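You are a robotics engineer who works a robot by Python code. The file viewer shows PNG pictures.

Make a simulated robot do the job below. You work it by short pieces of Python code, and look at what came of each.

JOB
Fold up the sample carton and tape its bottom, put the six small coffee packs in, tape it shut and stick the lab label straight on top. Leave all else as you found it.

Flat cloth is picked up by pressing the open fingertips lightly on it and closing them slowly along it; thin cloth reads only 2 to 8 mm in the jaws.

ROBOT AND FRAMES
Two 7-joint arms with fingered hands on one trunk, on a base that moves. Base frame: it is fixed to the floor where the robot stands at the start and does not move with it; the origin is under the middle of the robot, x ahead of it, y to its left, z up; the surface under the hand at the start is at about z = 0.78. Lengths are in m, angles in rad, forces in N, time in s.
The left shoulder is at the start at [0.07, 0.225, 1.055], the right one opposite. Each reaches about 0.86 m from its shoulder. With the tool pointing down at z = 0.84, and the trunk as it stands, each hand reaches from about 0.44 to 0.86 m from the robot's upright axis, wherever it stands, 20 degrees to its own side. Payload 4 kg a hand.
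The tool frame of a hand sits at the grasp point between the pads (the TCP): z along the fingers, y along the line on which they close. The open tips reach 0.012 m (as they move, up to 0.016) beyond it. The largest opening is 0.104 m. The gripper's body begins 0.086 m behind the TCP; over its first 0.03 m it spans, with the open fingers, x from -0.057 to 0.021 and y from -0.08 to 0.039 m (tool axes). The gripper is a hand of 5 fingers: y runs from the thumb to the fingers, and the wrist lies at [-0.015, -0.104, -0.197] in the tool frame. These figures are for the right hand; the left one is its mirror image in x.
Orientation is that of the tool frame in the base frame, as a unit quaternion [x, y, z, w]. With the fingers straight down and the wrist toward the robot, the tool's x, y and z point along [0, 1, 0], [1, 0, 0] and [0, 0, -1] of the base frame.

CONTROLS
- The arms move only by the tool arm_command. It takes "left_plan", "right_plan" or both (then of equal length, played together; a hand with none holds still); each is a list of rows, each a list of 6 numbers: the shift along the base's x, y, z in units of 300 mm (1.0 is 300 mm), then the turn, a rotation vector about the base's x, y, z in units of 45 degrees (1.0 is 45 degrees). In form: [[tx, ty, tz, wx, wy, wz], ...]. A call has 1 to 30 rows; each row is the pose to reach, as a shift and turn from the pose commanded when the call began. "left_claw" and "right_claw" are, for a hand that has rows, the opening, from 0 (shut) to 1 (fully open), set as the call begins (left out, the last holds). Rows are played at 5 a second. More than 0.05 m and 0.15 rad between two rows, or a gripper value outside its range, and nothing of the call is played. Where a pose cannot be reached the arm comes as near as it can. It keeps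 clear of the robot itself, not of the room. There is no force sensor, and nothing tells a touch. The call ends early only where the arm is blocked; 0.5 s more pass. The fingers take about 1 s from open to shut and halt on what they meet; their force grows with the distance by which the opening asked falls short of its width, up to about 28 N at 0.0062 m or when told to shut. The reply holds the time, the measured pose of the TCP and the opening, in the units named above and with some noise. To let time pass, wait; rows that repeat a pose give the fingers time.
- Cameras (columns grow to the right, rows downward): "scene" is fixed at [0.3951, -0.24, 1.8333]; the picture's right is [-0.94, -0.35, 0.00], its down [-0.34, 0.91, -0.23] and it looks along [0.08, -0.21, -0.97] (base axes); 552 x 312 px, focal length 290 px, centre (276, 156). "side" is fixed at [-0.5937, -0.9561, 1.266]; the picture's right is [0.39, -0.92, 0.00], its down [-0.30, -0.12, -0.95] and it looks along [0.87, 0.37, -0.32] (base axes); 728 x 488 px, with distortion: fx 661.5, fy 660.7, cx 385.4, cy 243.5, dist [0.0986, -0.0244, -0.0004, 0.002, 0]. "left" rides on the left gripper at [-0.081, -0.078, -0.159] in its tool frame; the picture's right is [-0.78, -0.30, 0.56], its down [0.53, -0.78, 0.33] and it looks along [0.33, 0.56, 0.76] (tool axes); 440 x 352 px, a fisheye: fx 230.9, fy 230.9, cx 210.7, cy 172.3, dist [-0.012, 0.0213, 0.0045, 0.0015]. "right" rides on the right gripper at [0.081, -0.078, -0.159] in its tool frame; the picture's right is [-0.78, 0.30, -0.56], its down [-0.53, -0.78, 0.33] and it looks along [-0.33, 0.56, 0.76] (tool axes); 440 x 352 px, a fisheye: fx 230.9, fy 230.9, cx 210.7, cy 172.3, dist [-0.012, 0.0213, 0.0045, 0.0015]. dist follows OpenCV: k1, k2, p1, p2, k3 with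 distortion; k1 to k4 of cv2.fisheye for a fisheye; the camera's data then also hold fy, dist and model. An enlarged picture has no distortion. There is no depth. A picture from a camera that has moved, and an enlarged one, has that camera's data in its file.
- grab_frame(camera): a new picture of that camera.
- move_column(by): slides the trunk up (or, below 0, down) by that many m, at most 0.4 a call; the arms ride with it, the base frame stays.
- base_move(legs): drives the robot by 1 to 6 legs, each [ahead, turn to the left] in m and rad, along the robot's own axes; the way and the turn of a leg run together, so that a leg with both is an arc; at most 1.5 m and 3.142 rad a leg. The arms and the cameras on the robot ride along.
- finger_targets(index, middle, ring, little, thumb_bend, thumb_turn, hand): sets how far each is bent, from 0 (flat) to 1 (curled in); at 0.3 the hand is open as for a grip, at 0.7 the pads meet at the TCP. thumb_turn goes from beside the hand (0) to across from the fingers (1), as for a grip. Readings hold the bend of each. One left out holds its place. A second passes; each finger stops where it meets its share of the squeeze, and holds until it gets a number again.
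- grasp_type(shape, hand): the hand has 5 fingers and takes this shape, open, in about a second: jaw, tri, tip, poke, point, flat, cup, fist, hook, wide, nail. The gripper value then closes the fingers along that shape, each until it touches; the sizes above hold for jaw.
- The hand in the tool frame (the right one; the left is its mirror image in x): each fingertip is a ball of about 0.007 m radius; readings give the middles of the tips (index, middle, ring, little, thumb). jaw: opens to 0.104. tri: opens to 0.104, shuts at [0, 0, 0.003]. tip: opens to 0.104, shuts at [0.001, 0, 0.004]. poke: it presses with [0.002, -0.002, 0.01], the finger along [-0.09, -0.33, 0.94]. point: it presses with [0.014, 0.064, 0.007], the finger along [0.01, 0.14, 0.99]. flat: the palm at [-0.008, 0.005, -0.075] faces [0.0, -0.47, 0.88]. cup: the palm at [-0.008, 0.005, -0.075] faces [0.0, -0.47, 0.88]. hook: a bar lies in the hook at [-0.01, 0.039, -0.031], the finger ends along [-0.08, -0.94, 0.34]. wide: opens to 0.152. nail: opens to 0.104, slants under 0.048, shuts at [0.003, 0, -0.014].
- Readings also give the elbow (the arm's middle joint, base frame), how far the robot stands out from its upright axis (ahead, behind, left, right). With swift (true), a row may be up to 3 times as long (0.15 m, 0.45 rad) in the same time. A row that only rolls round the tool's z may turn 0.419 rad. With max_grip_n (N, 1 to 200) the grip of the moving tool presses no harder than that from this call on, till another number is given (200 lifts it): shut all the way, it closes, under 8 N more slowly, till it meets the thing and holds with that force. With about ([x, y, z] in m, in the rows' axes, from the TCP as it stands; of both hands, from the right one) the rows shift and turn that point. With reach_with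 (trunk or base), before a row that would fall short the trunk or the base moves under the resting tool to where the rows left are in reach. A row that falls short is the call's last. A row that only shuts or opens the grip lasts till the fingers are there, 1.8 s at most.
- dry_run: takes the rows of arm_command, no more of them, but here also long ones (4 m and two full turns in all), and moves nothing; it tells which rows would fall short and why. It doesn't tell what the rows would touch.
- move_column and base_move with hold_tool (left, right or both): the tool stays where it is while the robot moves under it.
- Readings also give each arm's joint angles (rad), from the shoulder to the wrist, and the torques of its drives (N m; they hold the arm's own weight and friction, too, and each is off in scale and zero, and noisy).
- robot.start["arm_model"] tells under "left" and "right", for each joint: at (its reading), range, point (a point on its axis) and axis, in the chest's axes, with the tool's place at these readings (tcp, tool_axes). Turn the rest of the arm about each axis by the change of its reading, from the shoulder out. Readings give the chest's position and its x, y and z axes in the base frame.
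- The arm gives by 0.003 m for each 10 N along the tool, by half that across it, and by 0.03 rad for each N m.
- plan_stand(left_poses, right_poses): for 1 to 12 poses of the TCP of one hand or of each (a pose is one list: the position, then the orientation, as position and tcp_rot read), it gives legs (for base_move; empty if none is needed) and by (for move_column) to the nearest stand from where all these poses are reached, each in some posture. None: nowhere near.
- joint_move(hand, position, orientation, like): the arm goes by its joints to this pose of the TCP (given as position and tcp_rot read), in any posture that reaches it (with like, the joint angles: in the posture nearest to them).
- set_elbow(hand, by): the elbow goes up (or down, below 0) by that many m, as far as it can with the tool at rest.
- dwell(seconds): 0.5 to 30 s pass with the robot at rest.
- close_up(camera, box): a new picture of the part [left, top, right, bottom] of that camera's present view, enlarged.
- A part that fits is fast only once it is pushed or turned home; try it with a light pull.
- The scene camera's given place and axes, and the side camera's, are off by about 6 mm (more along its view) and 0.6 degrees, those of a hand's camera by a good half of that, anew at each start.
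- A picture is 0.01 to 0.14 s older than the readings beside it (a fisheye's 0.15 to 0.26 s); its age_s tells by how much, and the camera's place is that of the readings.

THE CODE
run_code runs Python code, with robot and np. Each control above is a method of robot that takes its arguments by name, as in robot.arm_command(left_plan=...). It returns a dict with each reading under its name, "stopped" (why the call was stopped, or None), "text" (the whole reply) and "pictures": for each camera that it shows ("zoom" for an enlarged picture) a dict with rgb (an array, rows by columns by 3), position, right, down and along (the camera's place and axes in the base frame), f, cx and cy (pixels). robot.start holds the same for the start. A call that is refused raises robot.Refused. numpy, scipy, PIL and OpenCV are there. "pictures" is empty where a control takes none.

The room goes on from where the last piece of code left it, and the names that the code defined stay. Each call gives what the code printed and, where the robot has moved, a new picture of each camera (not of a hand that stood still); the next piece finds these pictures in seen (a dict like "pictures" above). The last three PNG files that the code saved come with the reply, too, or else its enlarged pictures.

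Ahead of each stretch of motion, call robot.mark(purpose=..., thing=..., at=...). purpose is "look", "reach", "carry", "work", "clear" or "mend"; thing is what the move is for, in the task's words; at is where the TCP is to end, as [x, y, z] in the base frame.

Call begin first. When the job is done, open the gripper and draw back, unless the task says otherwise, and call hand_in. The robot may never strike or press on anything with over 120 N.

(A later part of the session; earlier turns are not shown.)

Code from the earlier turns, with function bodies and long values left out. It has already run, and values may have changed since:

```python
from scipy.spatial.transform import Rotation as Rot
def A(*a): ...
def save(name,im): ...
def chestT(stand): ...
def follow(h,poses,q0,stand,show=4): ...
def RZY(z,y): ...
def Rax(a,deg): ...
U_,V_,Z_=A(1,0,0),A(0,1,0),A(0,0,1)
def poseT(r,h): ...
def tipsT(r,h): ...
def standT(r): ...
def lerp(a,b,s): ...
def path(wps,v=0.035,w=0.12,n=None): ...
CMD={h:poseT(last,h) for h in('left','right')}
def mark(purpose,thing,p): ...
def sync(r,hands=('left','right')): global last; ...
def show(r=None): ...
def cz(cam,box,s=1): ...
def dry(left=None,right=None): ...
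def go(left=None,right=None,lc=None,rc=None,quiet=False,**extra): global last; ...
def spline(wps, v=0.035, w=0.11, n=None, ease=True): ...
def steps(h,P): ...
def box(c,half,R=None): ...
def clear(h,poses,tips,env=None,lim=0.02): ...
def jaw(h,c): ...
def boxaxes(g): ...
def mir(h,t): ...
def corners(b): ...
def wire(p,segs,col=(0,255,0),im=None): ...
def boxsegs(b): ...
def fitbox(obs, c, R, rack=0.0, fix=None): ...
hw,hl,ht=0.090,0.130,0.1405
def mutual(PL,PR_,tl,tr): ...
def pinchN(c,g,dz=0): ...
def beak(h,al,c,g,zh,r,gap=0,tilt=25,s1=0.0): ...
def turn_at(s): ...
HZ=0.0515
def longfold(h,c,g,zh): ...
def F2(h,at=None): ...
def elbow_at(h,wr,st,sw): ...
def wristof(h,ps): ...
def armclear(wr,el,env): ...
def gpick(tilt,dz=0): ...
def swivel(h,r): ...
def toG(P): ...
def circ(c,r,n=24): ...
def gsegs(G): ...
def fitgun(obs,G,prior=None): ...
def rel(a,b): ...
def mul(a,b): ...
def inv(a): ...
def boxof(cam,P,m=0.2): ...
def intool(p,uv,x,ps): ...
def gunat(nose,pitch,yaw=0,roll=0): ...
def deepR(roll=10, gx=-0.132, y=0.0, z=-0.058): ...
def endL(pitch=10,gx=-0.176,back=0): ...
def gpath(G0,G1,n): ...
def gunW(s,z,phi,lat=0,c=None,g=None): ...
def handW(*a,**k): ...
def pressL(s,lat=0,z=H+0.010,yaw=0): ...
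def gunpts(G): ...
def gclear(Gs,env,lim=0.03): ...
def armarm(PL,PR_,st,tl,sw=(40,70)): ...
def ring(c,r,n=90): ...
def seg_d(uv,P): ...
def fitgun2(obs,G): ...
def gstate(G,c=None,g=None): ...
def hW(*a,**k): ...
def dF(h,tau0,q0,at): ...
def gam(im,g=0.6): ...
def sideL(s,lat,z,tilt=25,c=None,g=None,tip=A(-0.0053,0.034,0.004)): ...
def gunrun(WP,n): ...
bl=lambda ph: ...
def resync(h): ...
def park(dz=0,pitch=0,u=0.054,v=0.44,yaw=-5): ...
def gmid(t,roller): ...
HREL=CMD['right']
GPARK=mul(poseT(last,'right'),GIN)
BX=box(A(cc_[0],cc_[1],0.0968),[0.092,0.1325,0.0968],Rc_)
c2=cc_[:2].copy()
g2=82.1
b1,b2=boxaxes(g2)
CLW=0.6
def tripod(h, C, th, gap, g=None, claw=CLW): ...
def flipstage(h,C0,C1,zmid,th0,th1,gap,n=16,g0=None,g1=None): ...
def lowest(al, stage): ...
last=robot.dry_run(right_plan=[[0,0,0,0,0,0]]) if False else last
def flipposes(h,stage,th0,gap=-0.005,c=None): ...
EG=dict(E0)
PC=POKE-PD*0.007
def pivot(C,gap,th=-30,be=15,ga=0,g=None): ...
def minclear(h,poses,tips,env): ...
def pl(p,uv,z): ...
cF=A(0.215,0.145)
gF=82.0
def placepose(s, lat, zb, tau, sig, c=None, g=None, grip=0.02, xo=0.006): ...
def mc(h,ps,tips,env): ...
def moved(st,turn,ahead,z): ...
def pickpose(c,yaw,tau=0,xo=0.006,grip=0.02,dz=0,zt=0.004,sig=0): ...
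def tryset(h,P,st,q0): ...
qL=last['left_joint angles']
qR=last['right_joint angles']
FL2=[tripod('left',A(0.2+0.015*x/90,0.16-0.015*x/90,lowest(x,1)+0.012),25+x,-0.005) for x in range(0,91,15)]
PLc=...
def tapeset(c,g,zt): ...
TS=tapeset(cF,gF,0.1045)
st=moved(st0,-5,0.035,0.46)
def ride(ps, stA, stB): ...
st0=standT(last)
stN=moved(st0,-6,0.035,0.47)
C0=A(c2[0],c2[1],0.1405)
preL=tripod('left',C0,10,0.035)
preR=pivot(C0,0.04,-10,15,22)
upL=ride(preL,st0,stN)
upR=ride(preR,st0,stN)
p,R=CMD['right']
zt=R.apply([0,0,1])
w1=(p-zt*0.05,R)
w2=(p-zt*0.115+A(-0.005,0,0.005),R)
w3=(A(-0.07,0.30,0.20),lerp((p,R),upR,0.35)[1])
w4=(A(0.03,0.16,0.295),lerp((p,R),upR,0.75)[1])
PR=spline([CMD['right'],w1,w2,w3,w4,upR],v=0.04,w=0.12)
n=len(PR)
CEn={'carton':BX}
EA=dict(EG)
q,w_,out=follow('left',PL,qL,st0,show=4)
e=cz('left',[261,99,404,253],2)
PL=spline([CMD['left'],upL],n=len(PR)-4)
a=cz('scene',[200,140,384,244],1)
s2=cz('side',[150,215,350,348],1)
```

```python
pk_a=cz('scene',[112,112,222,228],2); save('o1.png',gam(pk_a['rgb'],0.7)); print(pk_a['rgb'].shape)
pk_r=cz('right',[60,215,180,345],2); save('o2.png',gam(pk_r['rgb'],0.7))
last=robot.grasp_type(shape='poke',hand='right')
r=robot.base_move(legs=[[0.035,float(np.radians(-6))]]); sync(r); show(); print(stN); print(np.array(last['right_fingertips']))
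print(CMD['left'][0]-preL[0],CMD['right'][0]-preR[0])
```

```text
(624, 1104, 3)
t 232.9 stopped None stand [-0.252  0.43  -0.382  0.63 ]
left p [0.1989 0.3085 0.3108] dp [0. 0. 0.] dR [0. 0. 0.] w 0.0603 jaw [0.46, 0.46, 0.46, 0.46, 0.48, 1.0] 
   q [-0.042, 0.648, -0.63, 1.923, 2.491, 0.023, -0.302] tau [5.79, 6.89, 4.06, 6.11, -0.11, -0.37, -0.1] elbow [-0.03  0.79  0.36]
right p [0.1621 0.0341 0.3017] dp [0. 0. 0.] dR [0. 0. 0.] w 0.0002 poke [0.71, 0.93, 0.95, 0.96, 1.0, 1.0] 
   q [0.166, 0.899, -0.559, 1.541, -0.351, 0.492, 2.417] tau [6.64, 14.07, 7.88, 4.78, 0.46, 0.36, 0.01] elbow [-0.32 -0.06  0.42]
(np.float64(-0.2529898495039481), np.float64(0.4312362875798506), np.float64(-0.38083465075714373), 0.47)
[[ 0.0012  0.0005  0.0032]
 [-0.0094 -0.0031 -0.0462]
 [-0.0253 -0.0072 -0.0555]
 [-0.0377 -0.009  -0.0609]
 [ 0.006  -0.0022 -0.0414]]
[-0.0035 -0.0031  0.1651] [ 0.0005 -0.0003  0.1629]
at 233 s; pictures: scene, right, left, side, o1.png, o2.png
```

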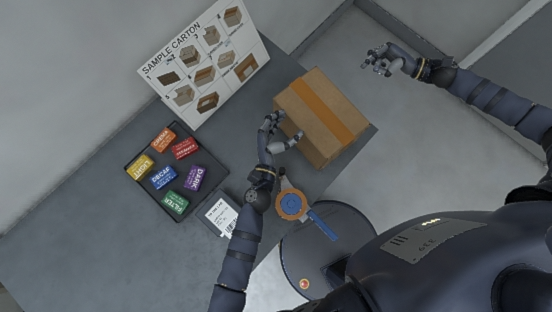

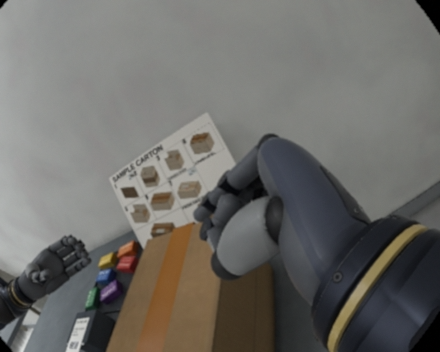

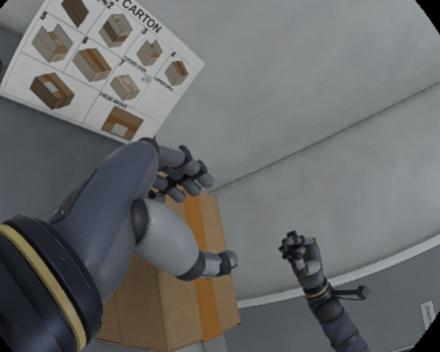

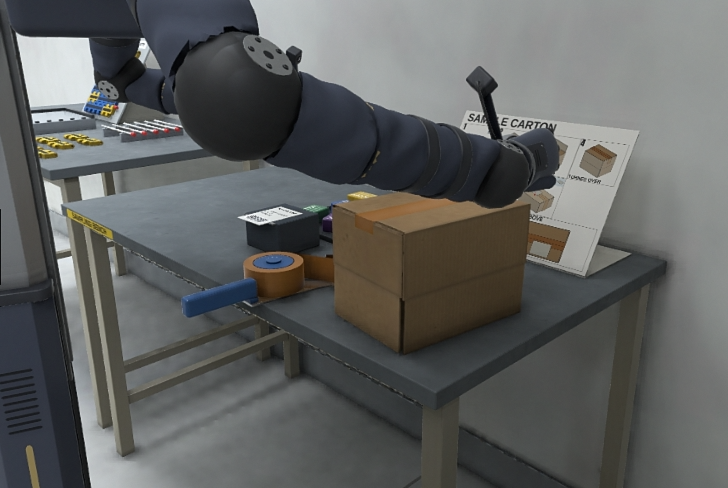

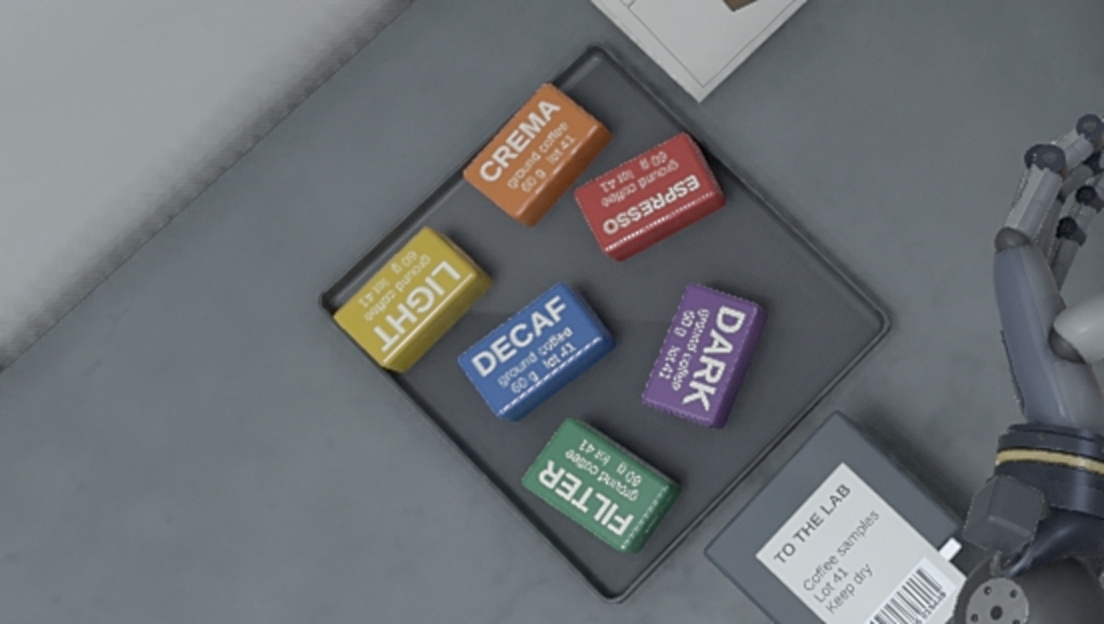

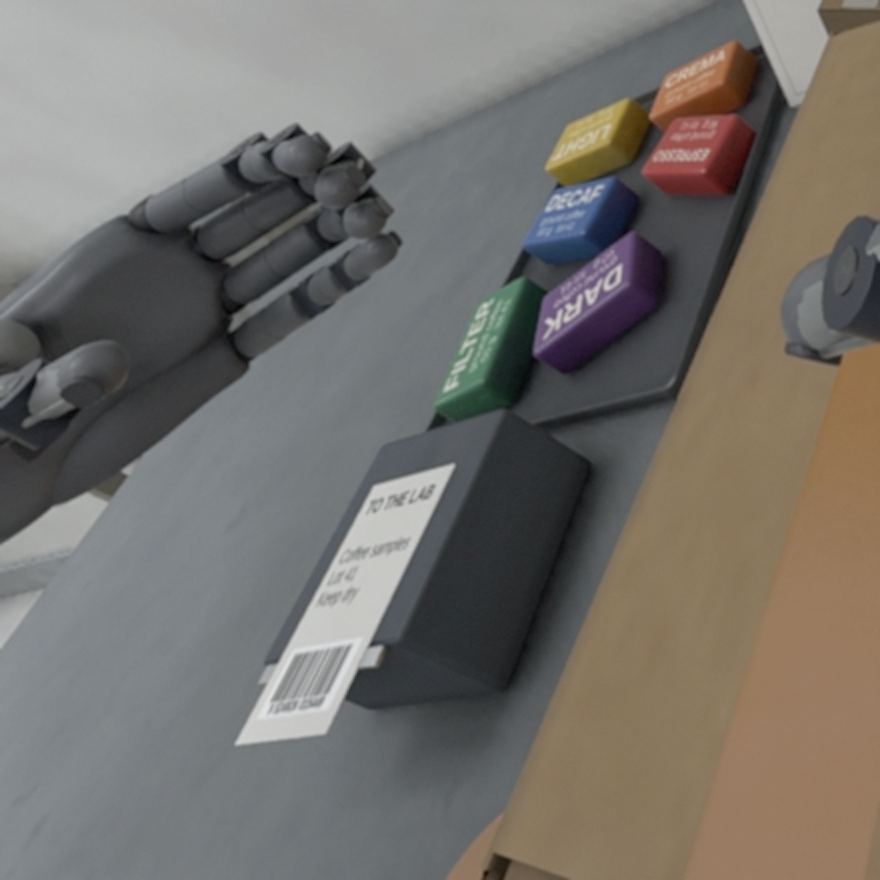

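```python
r=robot.move_column(by=-0.16); sync(r)
for h in('left','right'): CMD[h]=resync(h)
show(); print(CMD['left'][0]-preL[0],CMD['right'][0]-preR[0])
TP=np.array(last['right_fingertips']); print(TP[0],PC); print(np.array(last['left_fingertips']))
a=cz('scene',[240,55,420,190],2); save('o1.png',wire(a,boxsegs(BX),im=gam(a['rgb'],0.7)))
```

```text
left commanded minus measured mm [ 2.   1.8 -1.4]
right commanded minus measured mm [-0.2  0.8 -0.7]
t 235.3 stopped None stand [-0.253  0.431 -0.382  0.472]
left p [0.1971 0.3074 0.1526] dp [-2.  -1.8  1.4] dR [0. 0. 0.] w 0.0603 jaw [0.46, 0.46, 0.46, 0.46, 0.48, 1.0] 
   q [-0.042, 0.646, -0.63, 1.92, 2.44, 0.023, -0.251] tau [5.7, 6.03, 4.38, 5.88, -0.21, -0.34, -0.15] elbow [-0.03  0.79  0.2 ]
right p [0.1618 0.0331 0.1431] dp [ 0.2 -0.8  0.7] dR [0. 0. 0.] w 0.0002 poke [0.71, 0.93, 0.95, 0.96, 1.0, 1.0] 
   q [0.168, 0.897, -0.56, 1.538, -0.349, 0.494, 2.414] tau [6.36, 12.89, 7.98, 4.23, 0.42, 0.42, -0.07] elbow [-0.32 -0.06  0.26]
[-0.0033 -0.0025  0.0055] [-0.0001 -0.0006  0.0036]
[0.0012 0.0005 0.0032] [0.0026 0.0003 0.0034]
[[-0.0056  0.0368  0.0037]
 [ 0.0105  0.0383  0.0043]
 [ 0.027   0.0393  0.0004]
 [ 0.0428  0.041  -0.012 ]
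 [-0.001  -0.0393  0.0027]]
at 235 s; pictures: scene, right, left, side, o1.png
```

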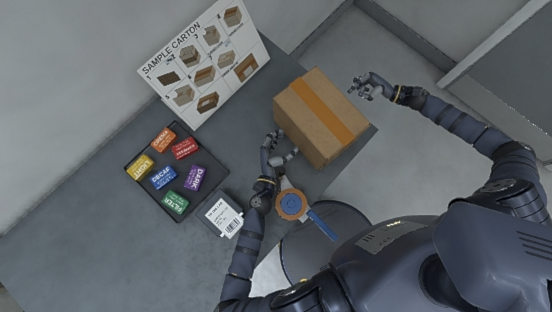

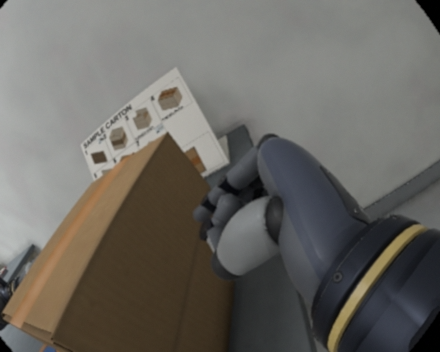

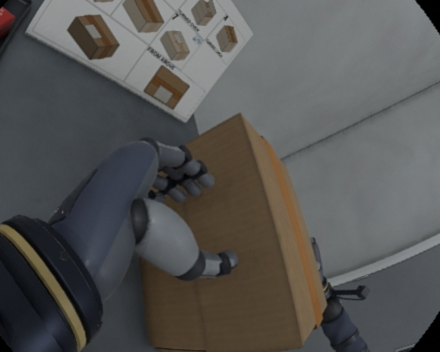

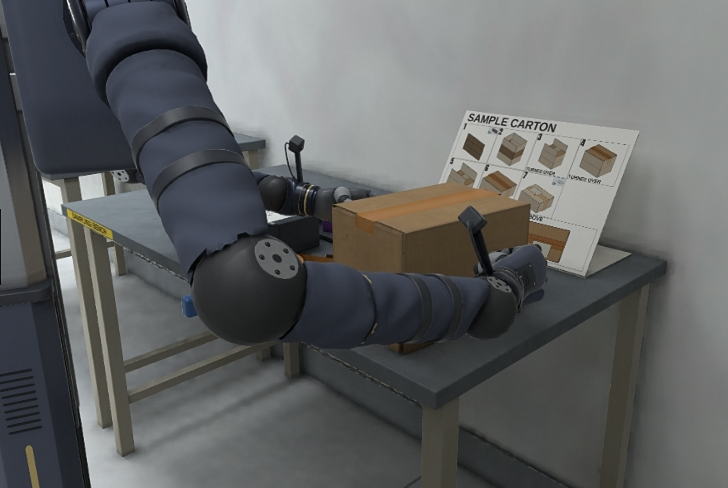

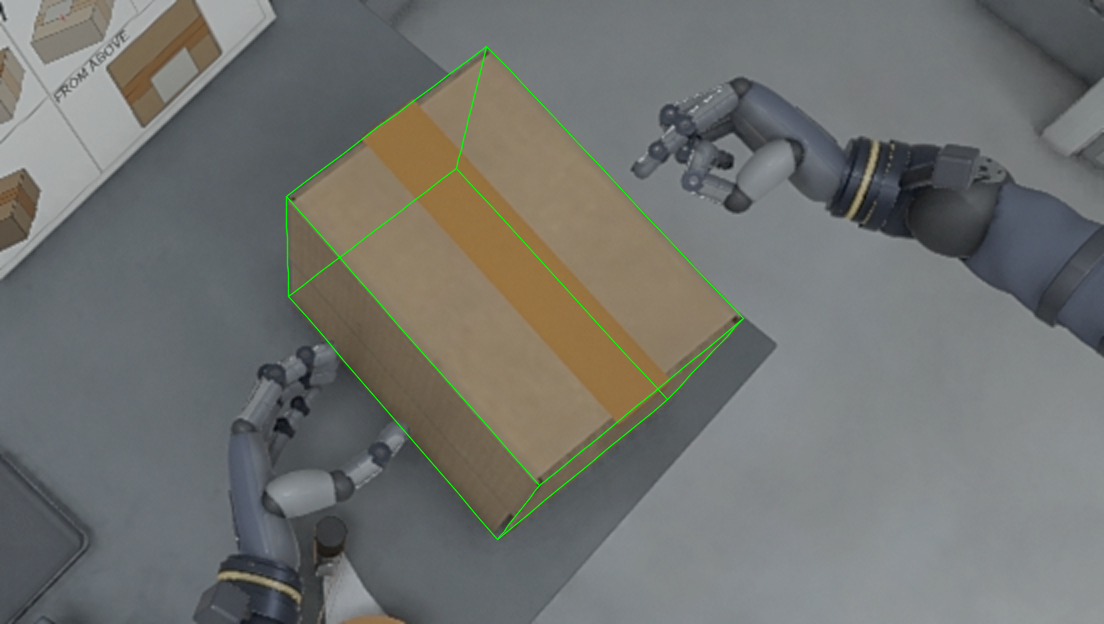

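```python
PC=TP[0].copy()
def tripod(h,C,th,gap,g=None,claw=CLW):
    b1,b2=boxaxes(g2 if g is None else g); n=b2
    R=Rax(b2,th)*RZY(-n,-b1); m=A(0.002,0,0.0035)
    return (A(*C)+n*(0.092+0.007+gap)-R.apply(m),R)
def piv(C,gap,g=None): return pivot(C,gap,-10,15,22,g)
T0={h:(np.array(last[h+'_joint torques']),np.array(last[h+'_joint angles'])) for h in('left','right')}
def forces():
    for h in T0: print(h,dF(h,*T0[h],poseT(last,h)[0]))
gl,gr=-0.003,-0.005
PL=spline([CMD['left'],tripod('left',C0-A(0,0,0.001),10,0.008),tripod('left',C0-A(0,0,0.001),10,gl)],n=6); PR=spline([CMD['right'],piv(C0,0.008),piv(C0,gr)],n=6)
go(PL,PR); forces(); print(np.array(last['right_fingertips'])[0],np.array(last['left_fingertips']))
tl_=tipsT(last,'left'); tr_=tipsT(last,'right'); print('left tips lat',((tl_-C0)@b2-0.007).round(4),'right',((tr_[0]-C0)@b2+0.007).round(4))
a=cz('scene',[240,55,420,190],2); save('o1.png',wire(a,boxsegs(BX),im=gam(a['rgb'],0.7)))
```

```text
t 237.0 stopped None stand [-0.254  0.431 -0.382  0.472]
left p [0.1991 0.2789 0.1417] dp [2.5 4.8 0.2] dR [ 0.  -0.3  0.7] w 0.0607 jaw [0.46, 0.46, 0.46, 0.46, 0.48, 1.0] 
   q [0.01, 0.564, -0.686, 1.855, 2.407, 0.058, -0.26] tau [6.26, 1.67, 0.97, 7.77, -0.26, -1.33, -0.24] elbow [-0.03  0.76  0.18]
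right p [0.1675 0.0733 0.1406] dp [-0.2 -6.4  0.5] dR [-0.1 -0.1 -0.7] w 0.0002 poke [0.7, 0.93, 0.95, 0.96, 1.0, 1.0] 
   q [0.145, 0.862, -0.59, 1.628, -0.36, 0.377, 2.386] tau [4.83, 5.32, 2.62, 8.35, -0.16, 1.15, -0.28] elbow [-0.32 -0.05  0.25]
left ('F(b1,b2,z)', array([ 0.7, -8.7,  0.1]), array([1.9, 4.9, 1.4]))
right ('F(b1,b2,z)', array([-10.5,  15.7,  -4.6]), array([3. , 1.8, 1. ]))
[0.0016 0.0029 0.0034] [[-0.0056  0.0368  0.0037]
 [ 0.0105  0.0383  0.0043]
 [ 0.027   0.0393  0.0004]
 [ 0.0428  0.041  -0.012 ]
 [-0.001  -0.0393  0.0027]]
left tips lat [0.0943 0.0937 0.0976 0.11   0.0944] right -0.0939
at 237 s; pictures: scene, right, left, side, o1.png
```

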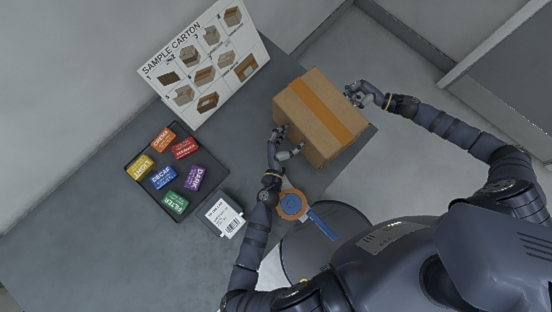

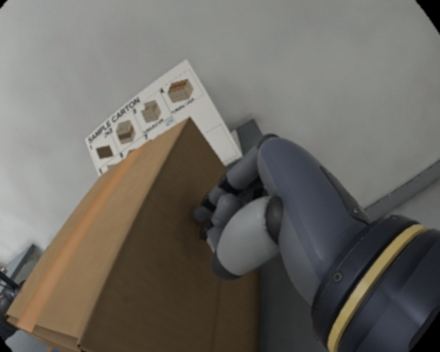

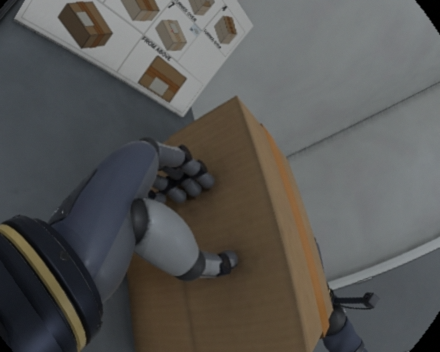

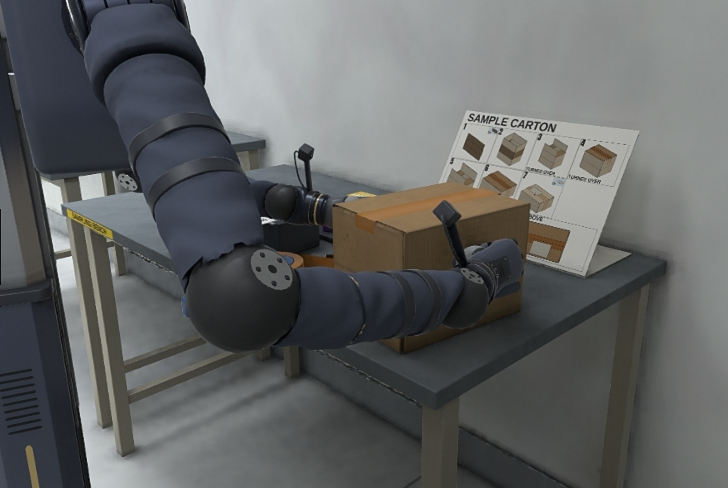

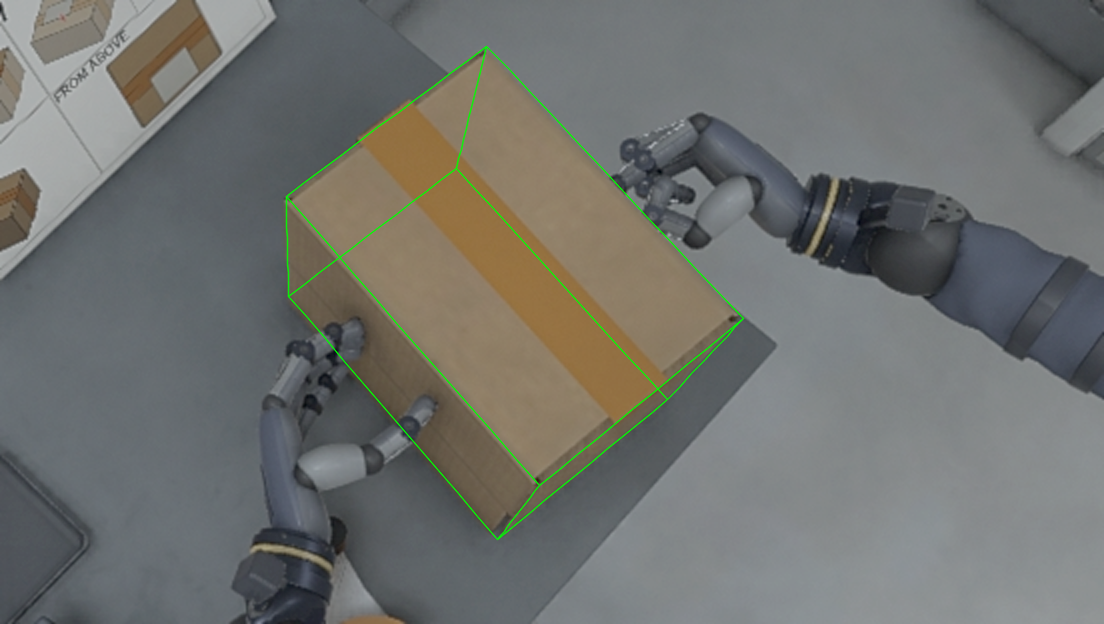

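```python
gl,gr=-0.002,-0.004
def stage(Ca,Cb,stg,th0,n=20,off=0.0,end=0.006):
    L,Rr=[],[]
    for t in np.linspace(0,1,n+1)[1:]:
        x=np.clip((t-0.08)/0.86,0,1); s=0.5*x+0.5*(0.5-0.5*np.cos(np.pi*x)); al=90*s
        cl=min(0.014*t/0.1,0.014,end+(0.014-end)*(1-t)/0.15)
        C=A(Ca[0]+(Cb[0]-Ca[0])*s,Ca[1]+(Cb[1]-Ca[1])*s,lowest(al,stg)+cl+off*np.sin(np.radians(al)))
        L.append(tripod('left',C-A(0,0,0.0015),th0+al,gl)); Rr.append(piv(C,gr))
    return L,Rr
C1=A(0.20,0.16,0.1325)
PL,PR=stage(C0,C1,0,10); print(steps('left',PL),steps('right',PR)); dry(PL,PR)
clear('left',PL,jaw('left',0.6),env=EG); clear('right',PR,TP,env=EG)
follow('left',PL,last['left_joint angles'],standT(last),show=4);
```

```text
(np.float64(0.011), 0.117) (np.float64(0.0109), 0.0)
every row is in reach
left fingertips at the last pose, as now bent (base frame): [[0.45, -0.563, 0.879], [0.435, -0.555, 0.882], [0.423, -0.544, 0.883], [0.416, -0.525, 0.884], [0.457, -0.566, 0.956]]
right fingertips at the last pose, as now bent (base frame): [[0.355, -0.73, 0.919], [0.311, -0.758, 0.921], [0.301, -0.765, 0.907], [0.294, -0.771, 0.897], [0.317, -0.751, 0.934]]
left clearance {}
right clearance {}
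left 0 err 0.0000 [ 0.06  0.6  -0.75  1.87  2.32  0.1  -0.13] mrg 0.54 elbow [-0.01  0.76  0.19] wrist [0.12 0.49 0.15]
left 4 err 0.0000 [ 0.54  0.84 -1.27  2.02  2.54  0.42  0.2 ] mrg 0.32 elbow [0.1  0.78 0.27] wrist [0.13 0.48 0.21]
left 8 err 0.0000 [ 1.45  0.81 -2.16  2.1   2.71  0.52  0.96] mrg 0.15 elbow [0.2  0.74 0.43] wrist [0.15 0.48 0.27]
left 12 err 0.0000 [ 1.7   0.7  -2.37  2.    2.62  0.2   1.64] mrg 0.20 elbow [0.21 0.7  0.49] wrist [0.19 0.47 0.29]
left 16 err 0.0001 [ 1.42  0.76 -2.04  1.81  2.26 -0.23  2.14] mrg 0.52 elbow [0.2  0.72 0.42] wrist [0.23 0.46 0.26]
left 19 err 0.0000 [ 1.19  0.77 -1.79  1.72  2.13 -0.41  2.23] mrg 0.73 elbow [0.19 0.73 0.38] wrist [0.25 0.45 0.24]
at 237 s; pictures: scene, side
```

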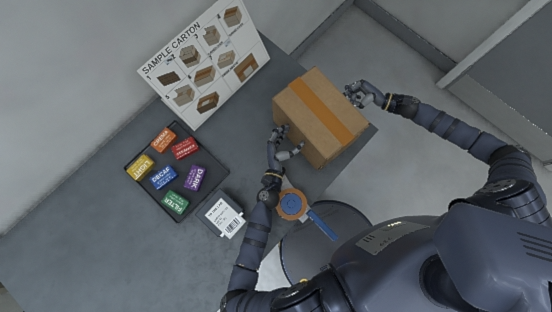

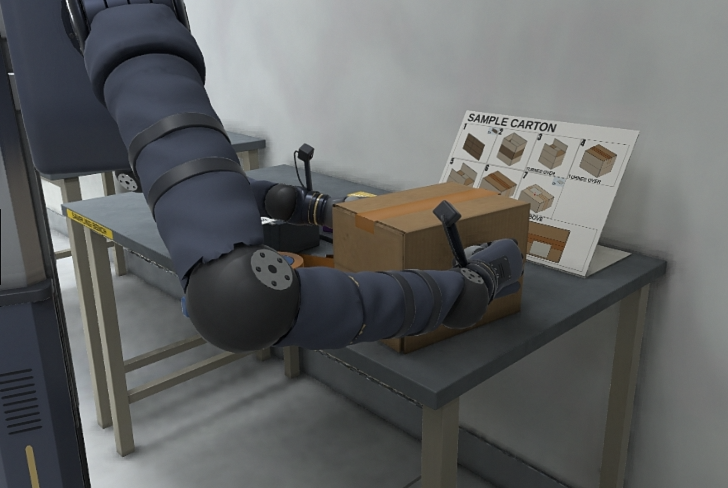

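```python
PL,PR=stage(C0,C1,0,10,n=22)
mark('work','sample carton',PL[-1][0])
go(PL,PR)
tl_=tipsT(last,'left'); tr_=tipsT(last,'right'); print('left tips lat',((tl_-C1)@b2-0.007).round(4),'right',((tr_[0]-C1)@b2+0.007).round(4),tr_[0])
def cbox(C,al,g=None):
    # carton with flaps, turned forward by al from upside-down, about the wall centre C
    b1,b2=boxaxes(g2 if g is None else g); R=Rax(b2,al)*Rax(Z_,g2 if g is None else g); return box(C+R.apply([0,0,-0.04375]),[0.092,0.1325,0.0968],R)
Cm=C1+A(0,0,0.006); B=cbox(Cm,90)
a=cz('scene',[230,45,420,200],2); save('o1.png',wire(a,boxsegs(B),im=gam(a['rgb'],0.7)))
s2=cz('side',[290,130,570,370],2); save('o2.png',wire(s2,boxsegs(B),im=gam(s2['rgb'],0.7)))
```

```text
t 241.9 stopped None stand [-0.252  0.43  -0.382  0.467]
left p [0.2174 0.2645 0.1334] dp [ 1.6  5.2 -3.3] dR [0.3 0.1 0.2] w 0.0579 jaw [0.47, 0.48, 0.46, 0.46, 0.49, 1.0] 
   q [1.422, 0.728, -2.1, 1.735, 2.63, -0.283, 1.855] tau [15.96, -0.93, 9.68, 3.18, 0.32, 0.3, -0.1] elbow [0.21 0.71 0.42]
right p [0.184  0.0586 0.1379] dp [-1.  -4.5 -0.2] dR [-0.1 -0.  -0.5] w 0.0002 poke [0.73, 0.93, 0.95, 0.96, 1.0, 1.0] 
   q [0.232, 0.857, -0.635, 1.555, -0.363, 0.405, 2.417] tau [6.88, 5.72, 3.86, 9.38, 0.26, 1.64, 0.01] elbow [-0.3  -0.05  0.25]
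left tips lat [0.0948 0.095  0.0985 0.1109 0.0957] right -0.0909 [0.1799 0.0639 0.1391]
at 242 s; pictures: scene, right, left, side, o1.png, o2.png
```

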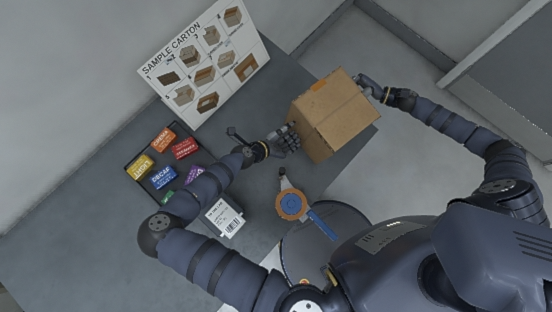

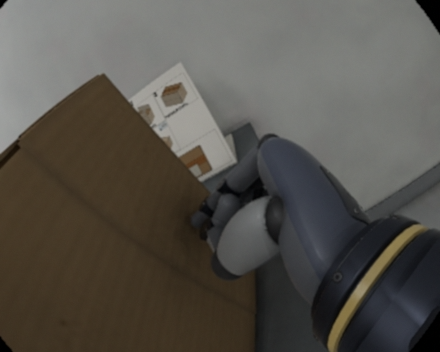

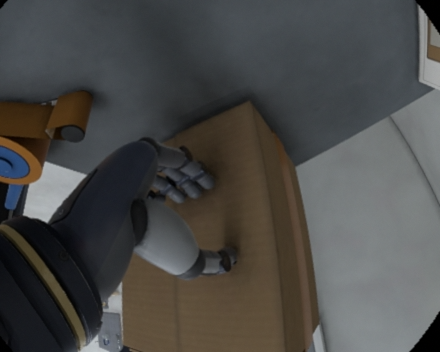

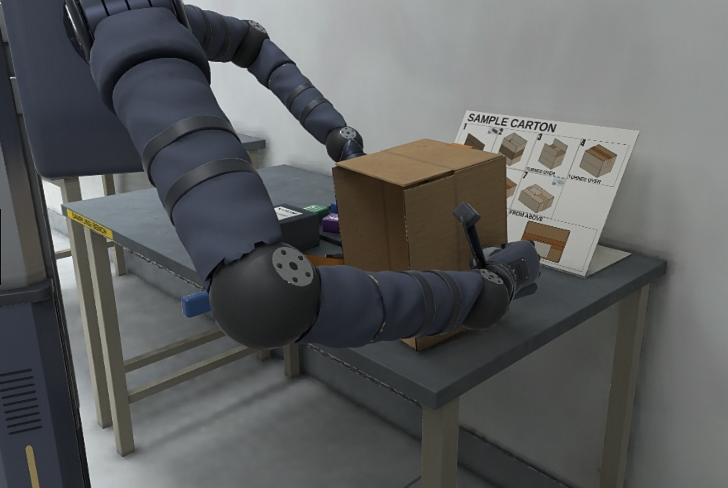

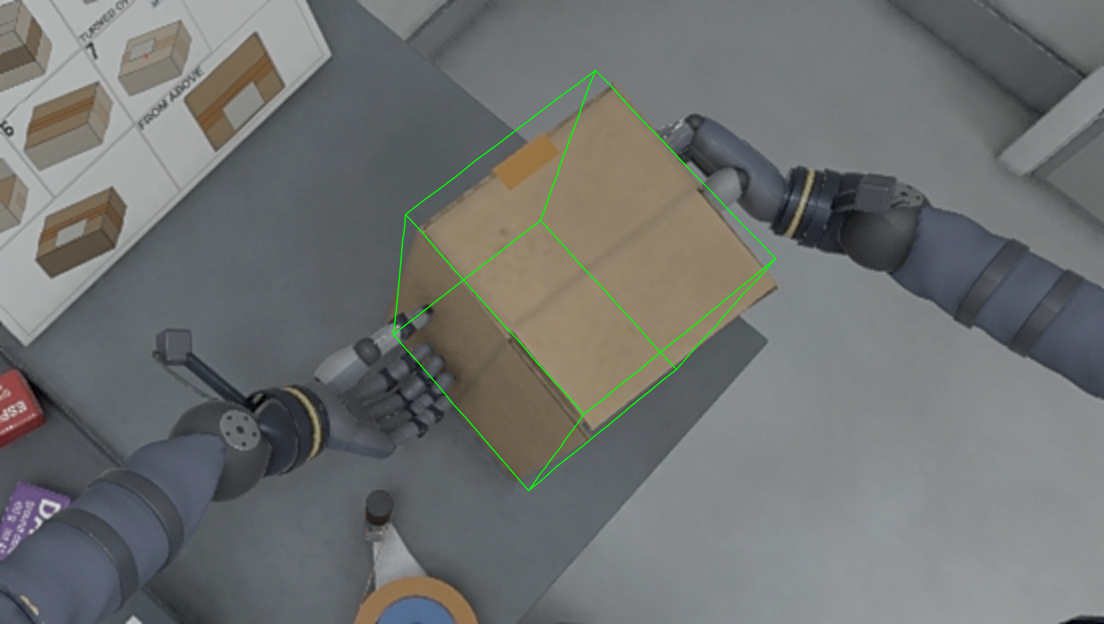

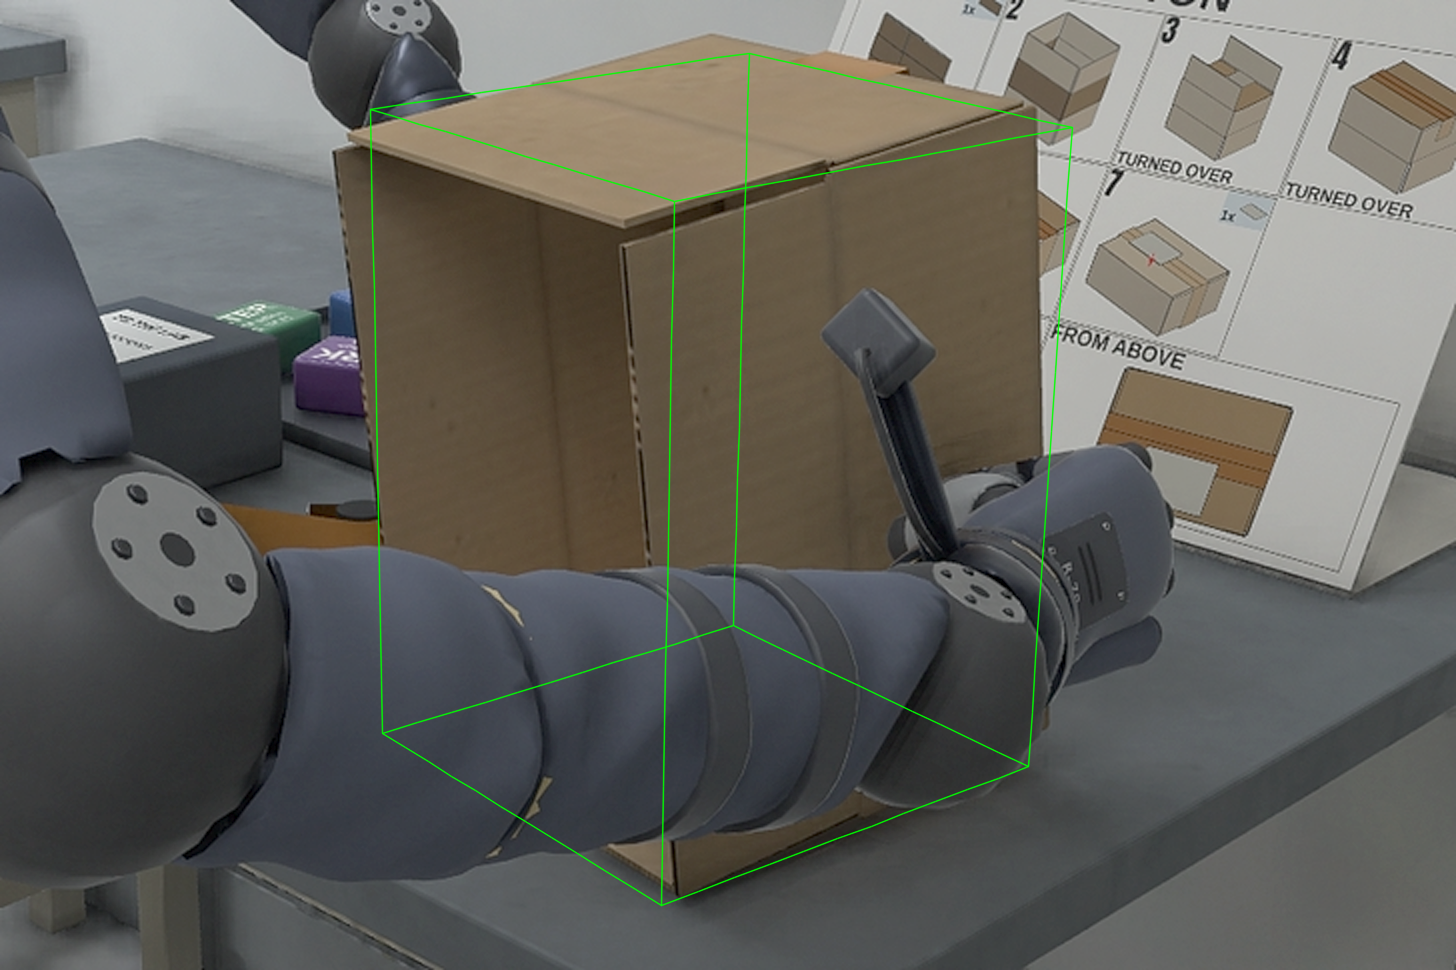

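```python
obs=[(a,(424,226),(hw,hl,HZ)),(a,(610,89),(-hw,hl,HZ)),(a,(512,334),(hw,hl,-HZ)),(a,(699,189),(-hw,hl,-HZ)),
 (s2,(1030,106),(-hw,hl,HZ)),(s2,(830,166),(-hw,hl,-HZ)),(s2,(708,38),(hw,hl,HZ)),(s2,(535,85),(hw,hl,-HZ)),(s2,(678,893),(-hw,-hl+0.003,-HZ-0.089))]
R0_=Rax(b2,90)*Rax(Z_,g2)
def fitb(obs,C,R):
    import io,contextlib
    cc,Rr_,rk=fitbox(obs,C,R); M=Rr_.as_matrix(); print('axis b2',M[:,0].round(3),'yaw %.1f'%np.degrees(np.arctan2(M[1,0],M[0,0])),'roll %.1f'%np.degrees(np.arcsin(M[2,0])),'turn %.1f'%np.degrees(np.arctan2(M[2,1],M[2,2]))); return cc,Rr_
Cs,Rs=fitb(obs,Cm,R0_)
B=box(Cs+Rs.apply([0,0,-0.04375]),[0.092,0.1325,0.0968],Rs); print(corners(B).round(4))
print('tips in carton',Rs.inv().apply(tl_-Cs).round(4),Rs.inv().apply(tr_[0]-Cs).round(4))
save('o1.png',wire(a,boxsegs(B),im=gam(a['rgb'],0.7)))
e=cz('left',[90,60,350,352],2); save('o3.png',wire(e,boxsegs(B),im=gam(e['rgb'],0.6)))
```

```text
centre [0.196  0.1607 0.1464] yaw,pitch,roll [81.9  1.1 85. ] rack 1.0 res mm [-2.4  0.1 -0.7 -4.2  0.7  1.9  1.2 -0.2  1.   0.1 -0.9  0.4  4.6 -0.8 -4.6  0.3 -0.4  0.7]
axis b2 [ 0.142  0.99  -0.019] yaw 81.9 roll -1.1 turn 85.0
[[0.0554 0.0851 0.0039]
 [0.2464 0.0581 0.0208]
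 [0.0333 0.0934 0.2679]
 [0.2242 0.0664 0.2847]
 [0.0815 0.2672 0.0004]
 [0.2725 0.2402 0.0172]
 [0.0593 0.2755 0.2643]
 [0.2503 0.2485 0.2812]]
tips in carton [[ 0.1026 -0.0486  0.002 ]
 [ 0.1027 -0.0437 -0.0152]
 [ 0.1062 -0.0423 -0.0309]
 [ 0.1184 -0.0395 -0.0466]
 [ 0.1022  0.0236  0.0148]] [-0.0979 -0.0089 -0.003 ]
at 242 s; pictures: o1.png, o3.png
```

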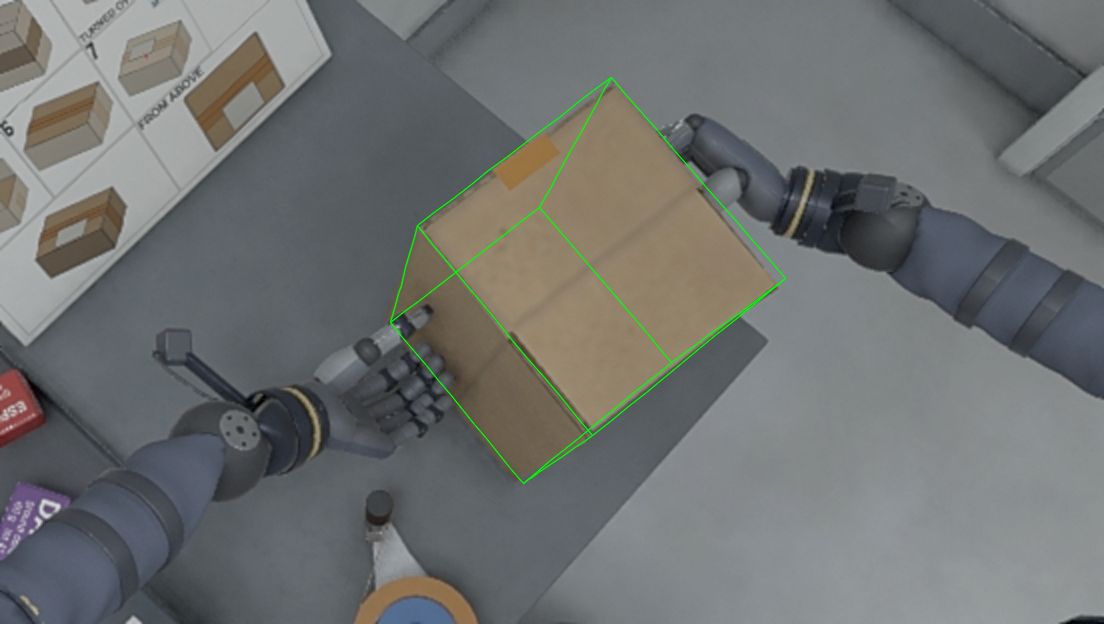

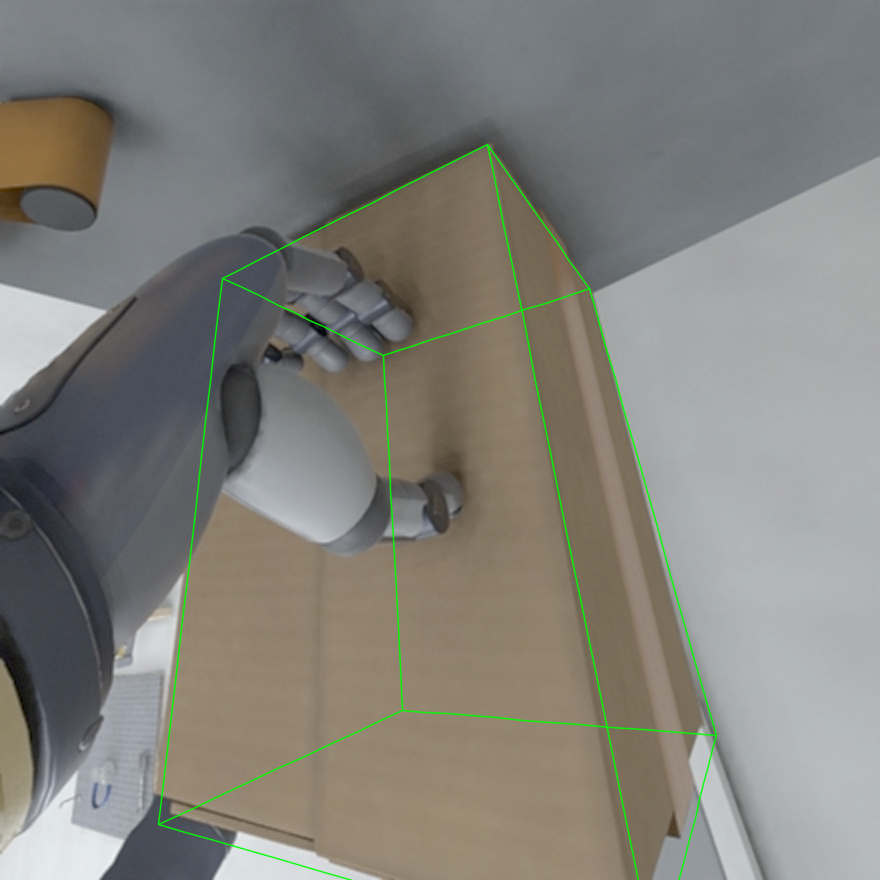

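```python
g2=81.9; b1,b2=boxaxes(g2)
Cd=C1+A(0,0,0.006-0.013)
PL=path([CMD['left'],tripod('left',Cd+A(0,0,0.001),105,gl)],n=3); PR=path([CMD['right'],piv(Cd,gr)],n=3)
C2=A(0.197,0.1607,0.1325)+b1*0.008
PL+=[tripod('left',Cd,105,0.006),tripod('left',Cd,103,0.018)]; PR+=[piv(Cd,0.004),piv(Cd,0.012)]
n=13
for t in np.linspace(0,1,n+1)[1:]:
    s=0.7*t+0.3*(0.5-0.5*np.cos(np.pi*t)); C=Cd+(C2-Cd)*s
    PL.append(tripod('left',C,103+(25-103)*s,0.022 if t<0.85 else 0.018)); PR.append(piv(C,0.014))
print(steps('left',PL)); dry(PL,PR); clear('left',PL,jaw('left',0.6),env=EG,lim=0.03)
go(PL,PR)
Cs=A(0.197,0.1607,0.1325); B=cbox(Cs,90)
a=cz('scene',[230,45,420,200],2); save('o1.png',wire(a,boxsegs(B),im=gam(a['rgb'],0.7)))
s2=cz('side',[290,130,570,370],2); save('o2.png',wire(s2,boxsegs(B),im=gam(s2['rgb'],0.7)))
```

```text
(np.float64(0.012), 0.123)
every row is in reach
left fingertips at the last pose, as now bent (base frame): [[0.481, -0.558, 0.905], [0.474, -0.554, 0.89], [0.472, -0.55, 0.874], [0.475, -0.536, 0.859], [0.423, -0.523, 0.93]]
right fingertips at the last pose, as now bent (base frame): [[0.329, -0.735, 0.913], [0.292, -0.768, 0.915], [0.282, -0.774, 0.901], [0.275, -0.78, 0.891], [0.298, -0.76, 0.928]]
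left clearance {('roller', 'f3'): (0.0298, 9)}
t 246.1 stopped None stand [-0.252  0.43  -0.382  0.472]
left p [0.2063 0.2797 0.134 ] dp [-0.6 -1.3 -0.3] dR [-0.1  0.   0.1] w 0.0621 jaw [0.46, 0.46, 0.46, 0.46, 0.47, 1.0] 
   q [1.148, 0.757, -2.129, 1.892, 2.124, 0.752, 1.019] tau [12.16, 4.33, 5.47, 3.21, -0.61, 0.74, -0.08] elbow [0.18 0.73 0.36]
right p [0.1703 0.0461 0.1321] dp [-0.9 -1.1 -0. ] dR [-0.1  0.   0.1] w 0.0002 poke [0.71, 0.93, 0.95, 0.96, 1.0, 1.0] 
   q [0.194, 0.862, -0.6, 1.52, -0.34, 0.469, 2.382] tau [6.7, 13.03, 7.94, 4.67, 0.44, 0.39, 0.02] elbow [-0.31 -0.05  0.25]
at 246 s; pictures: scene, right, left, side, o1.png, o2.png
```

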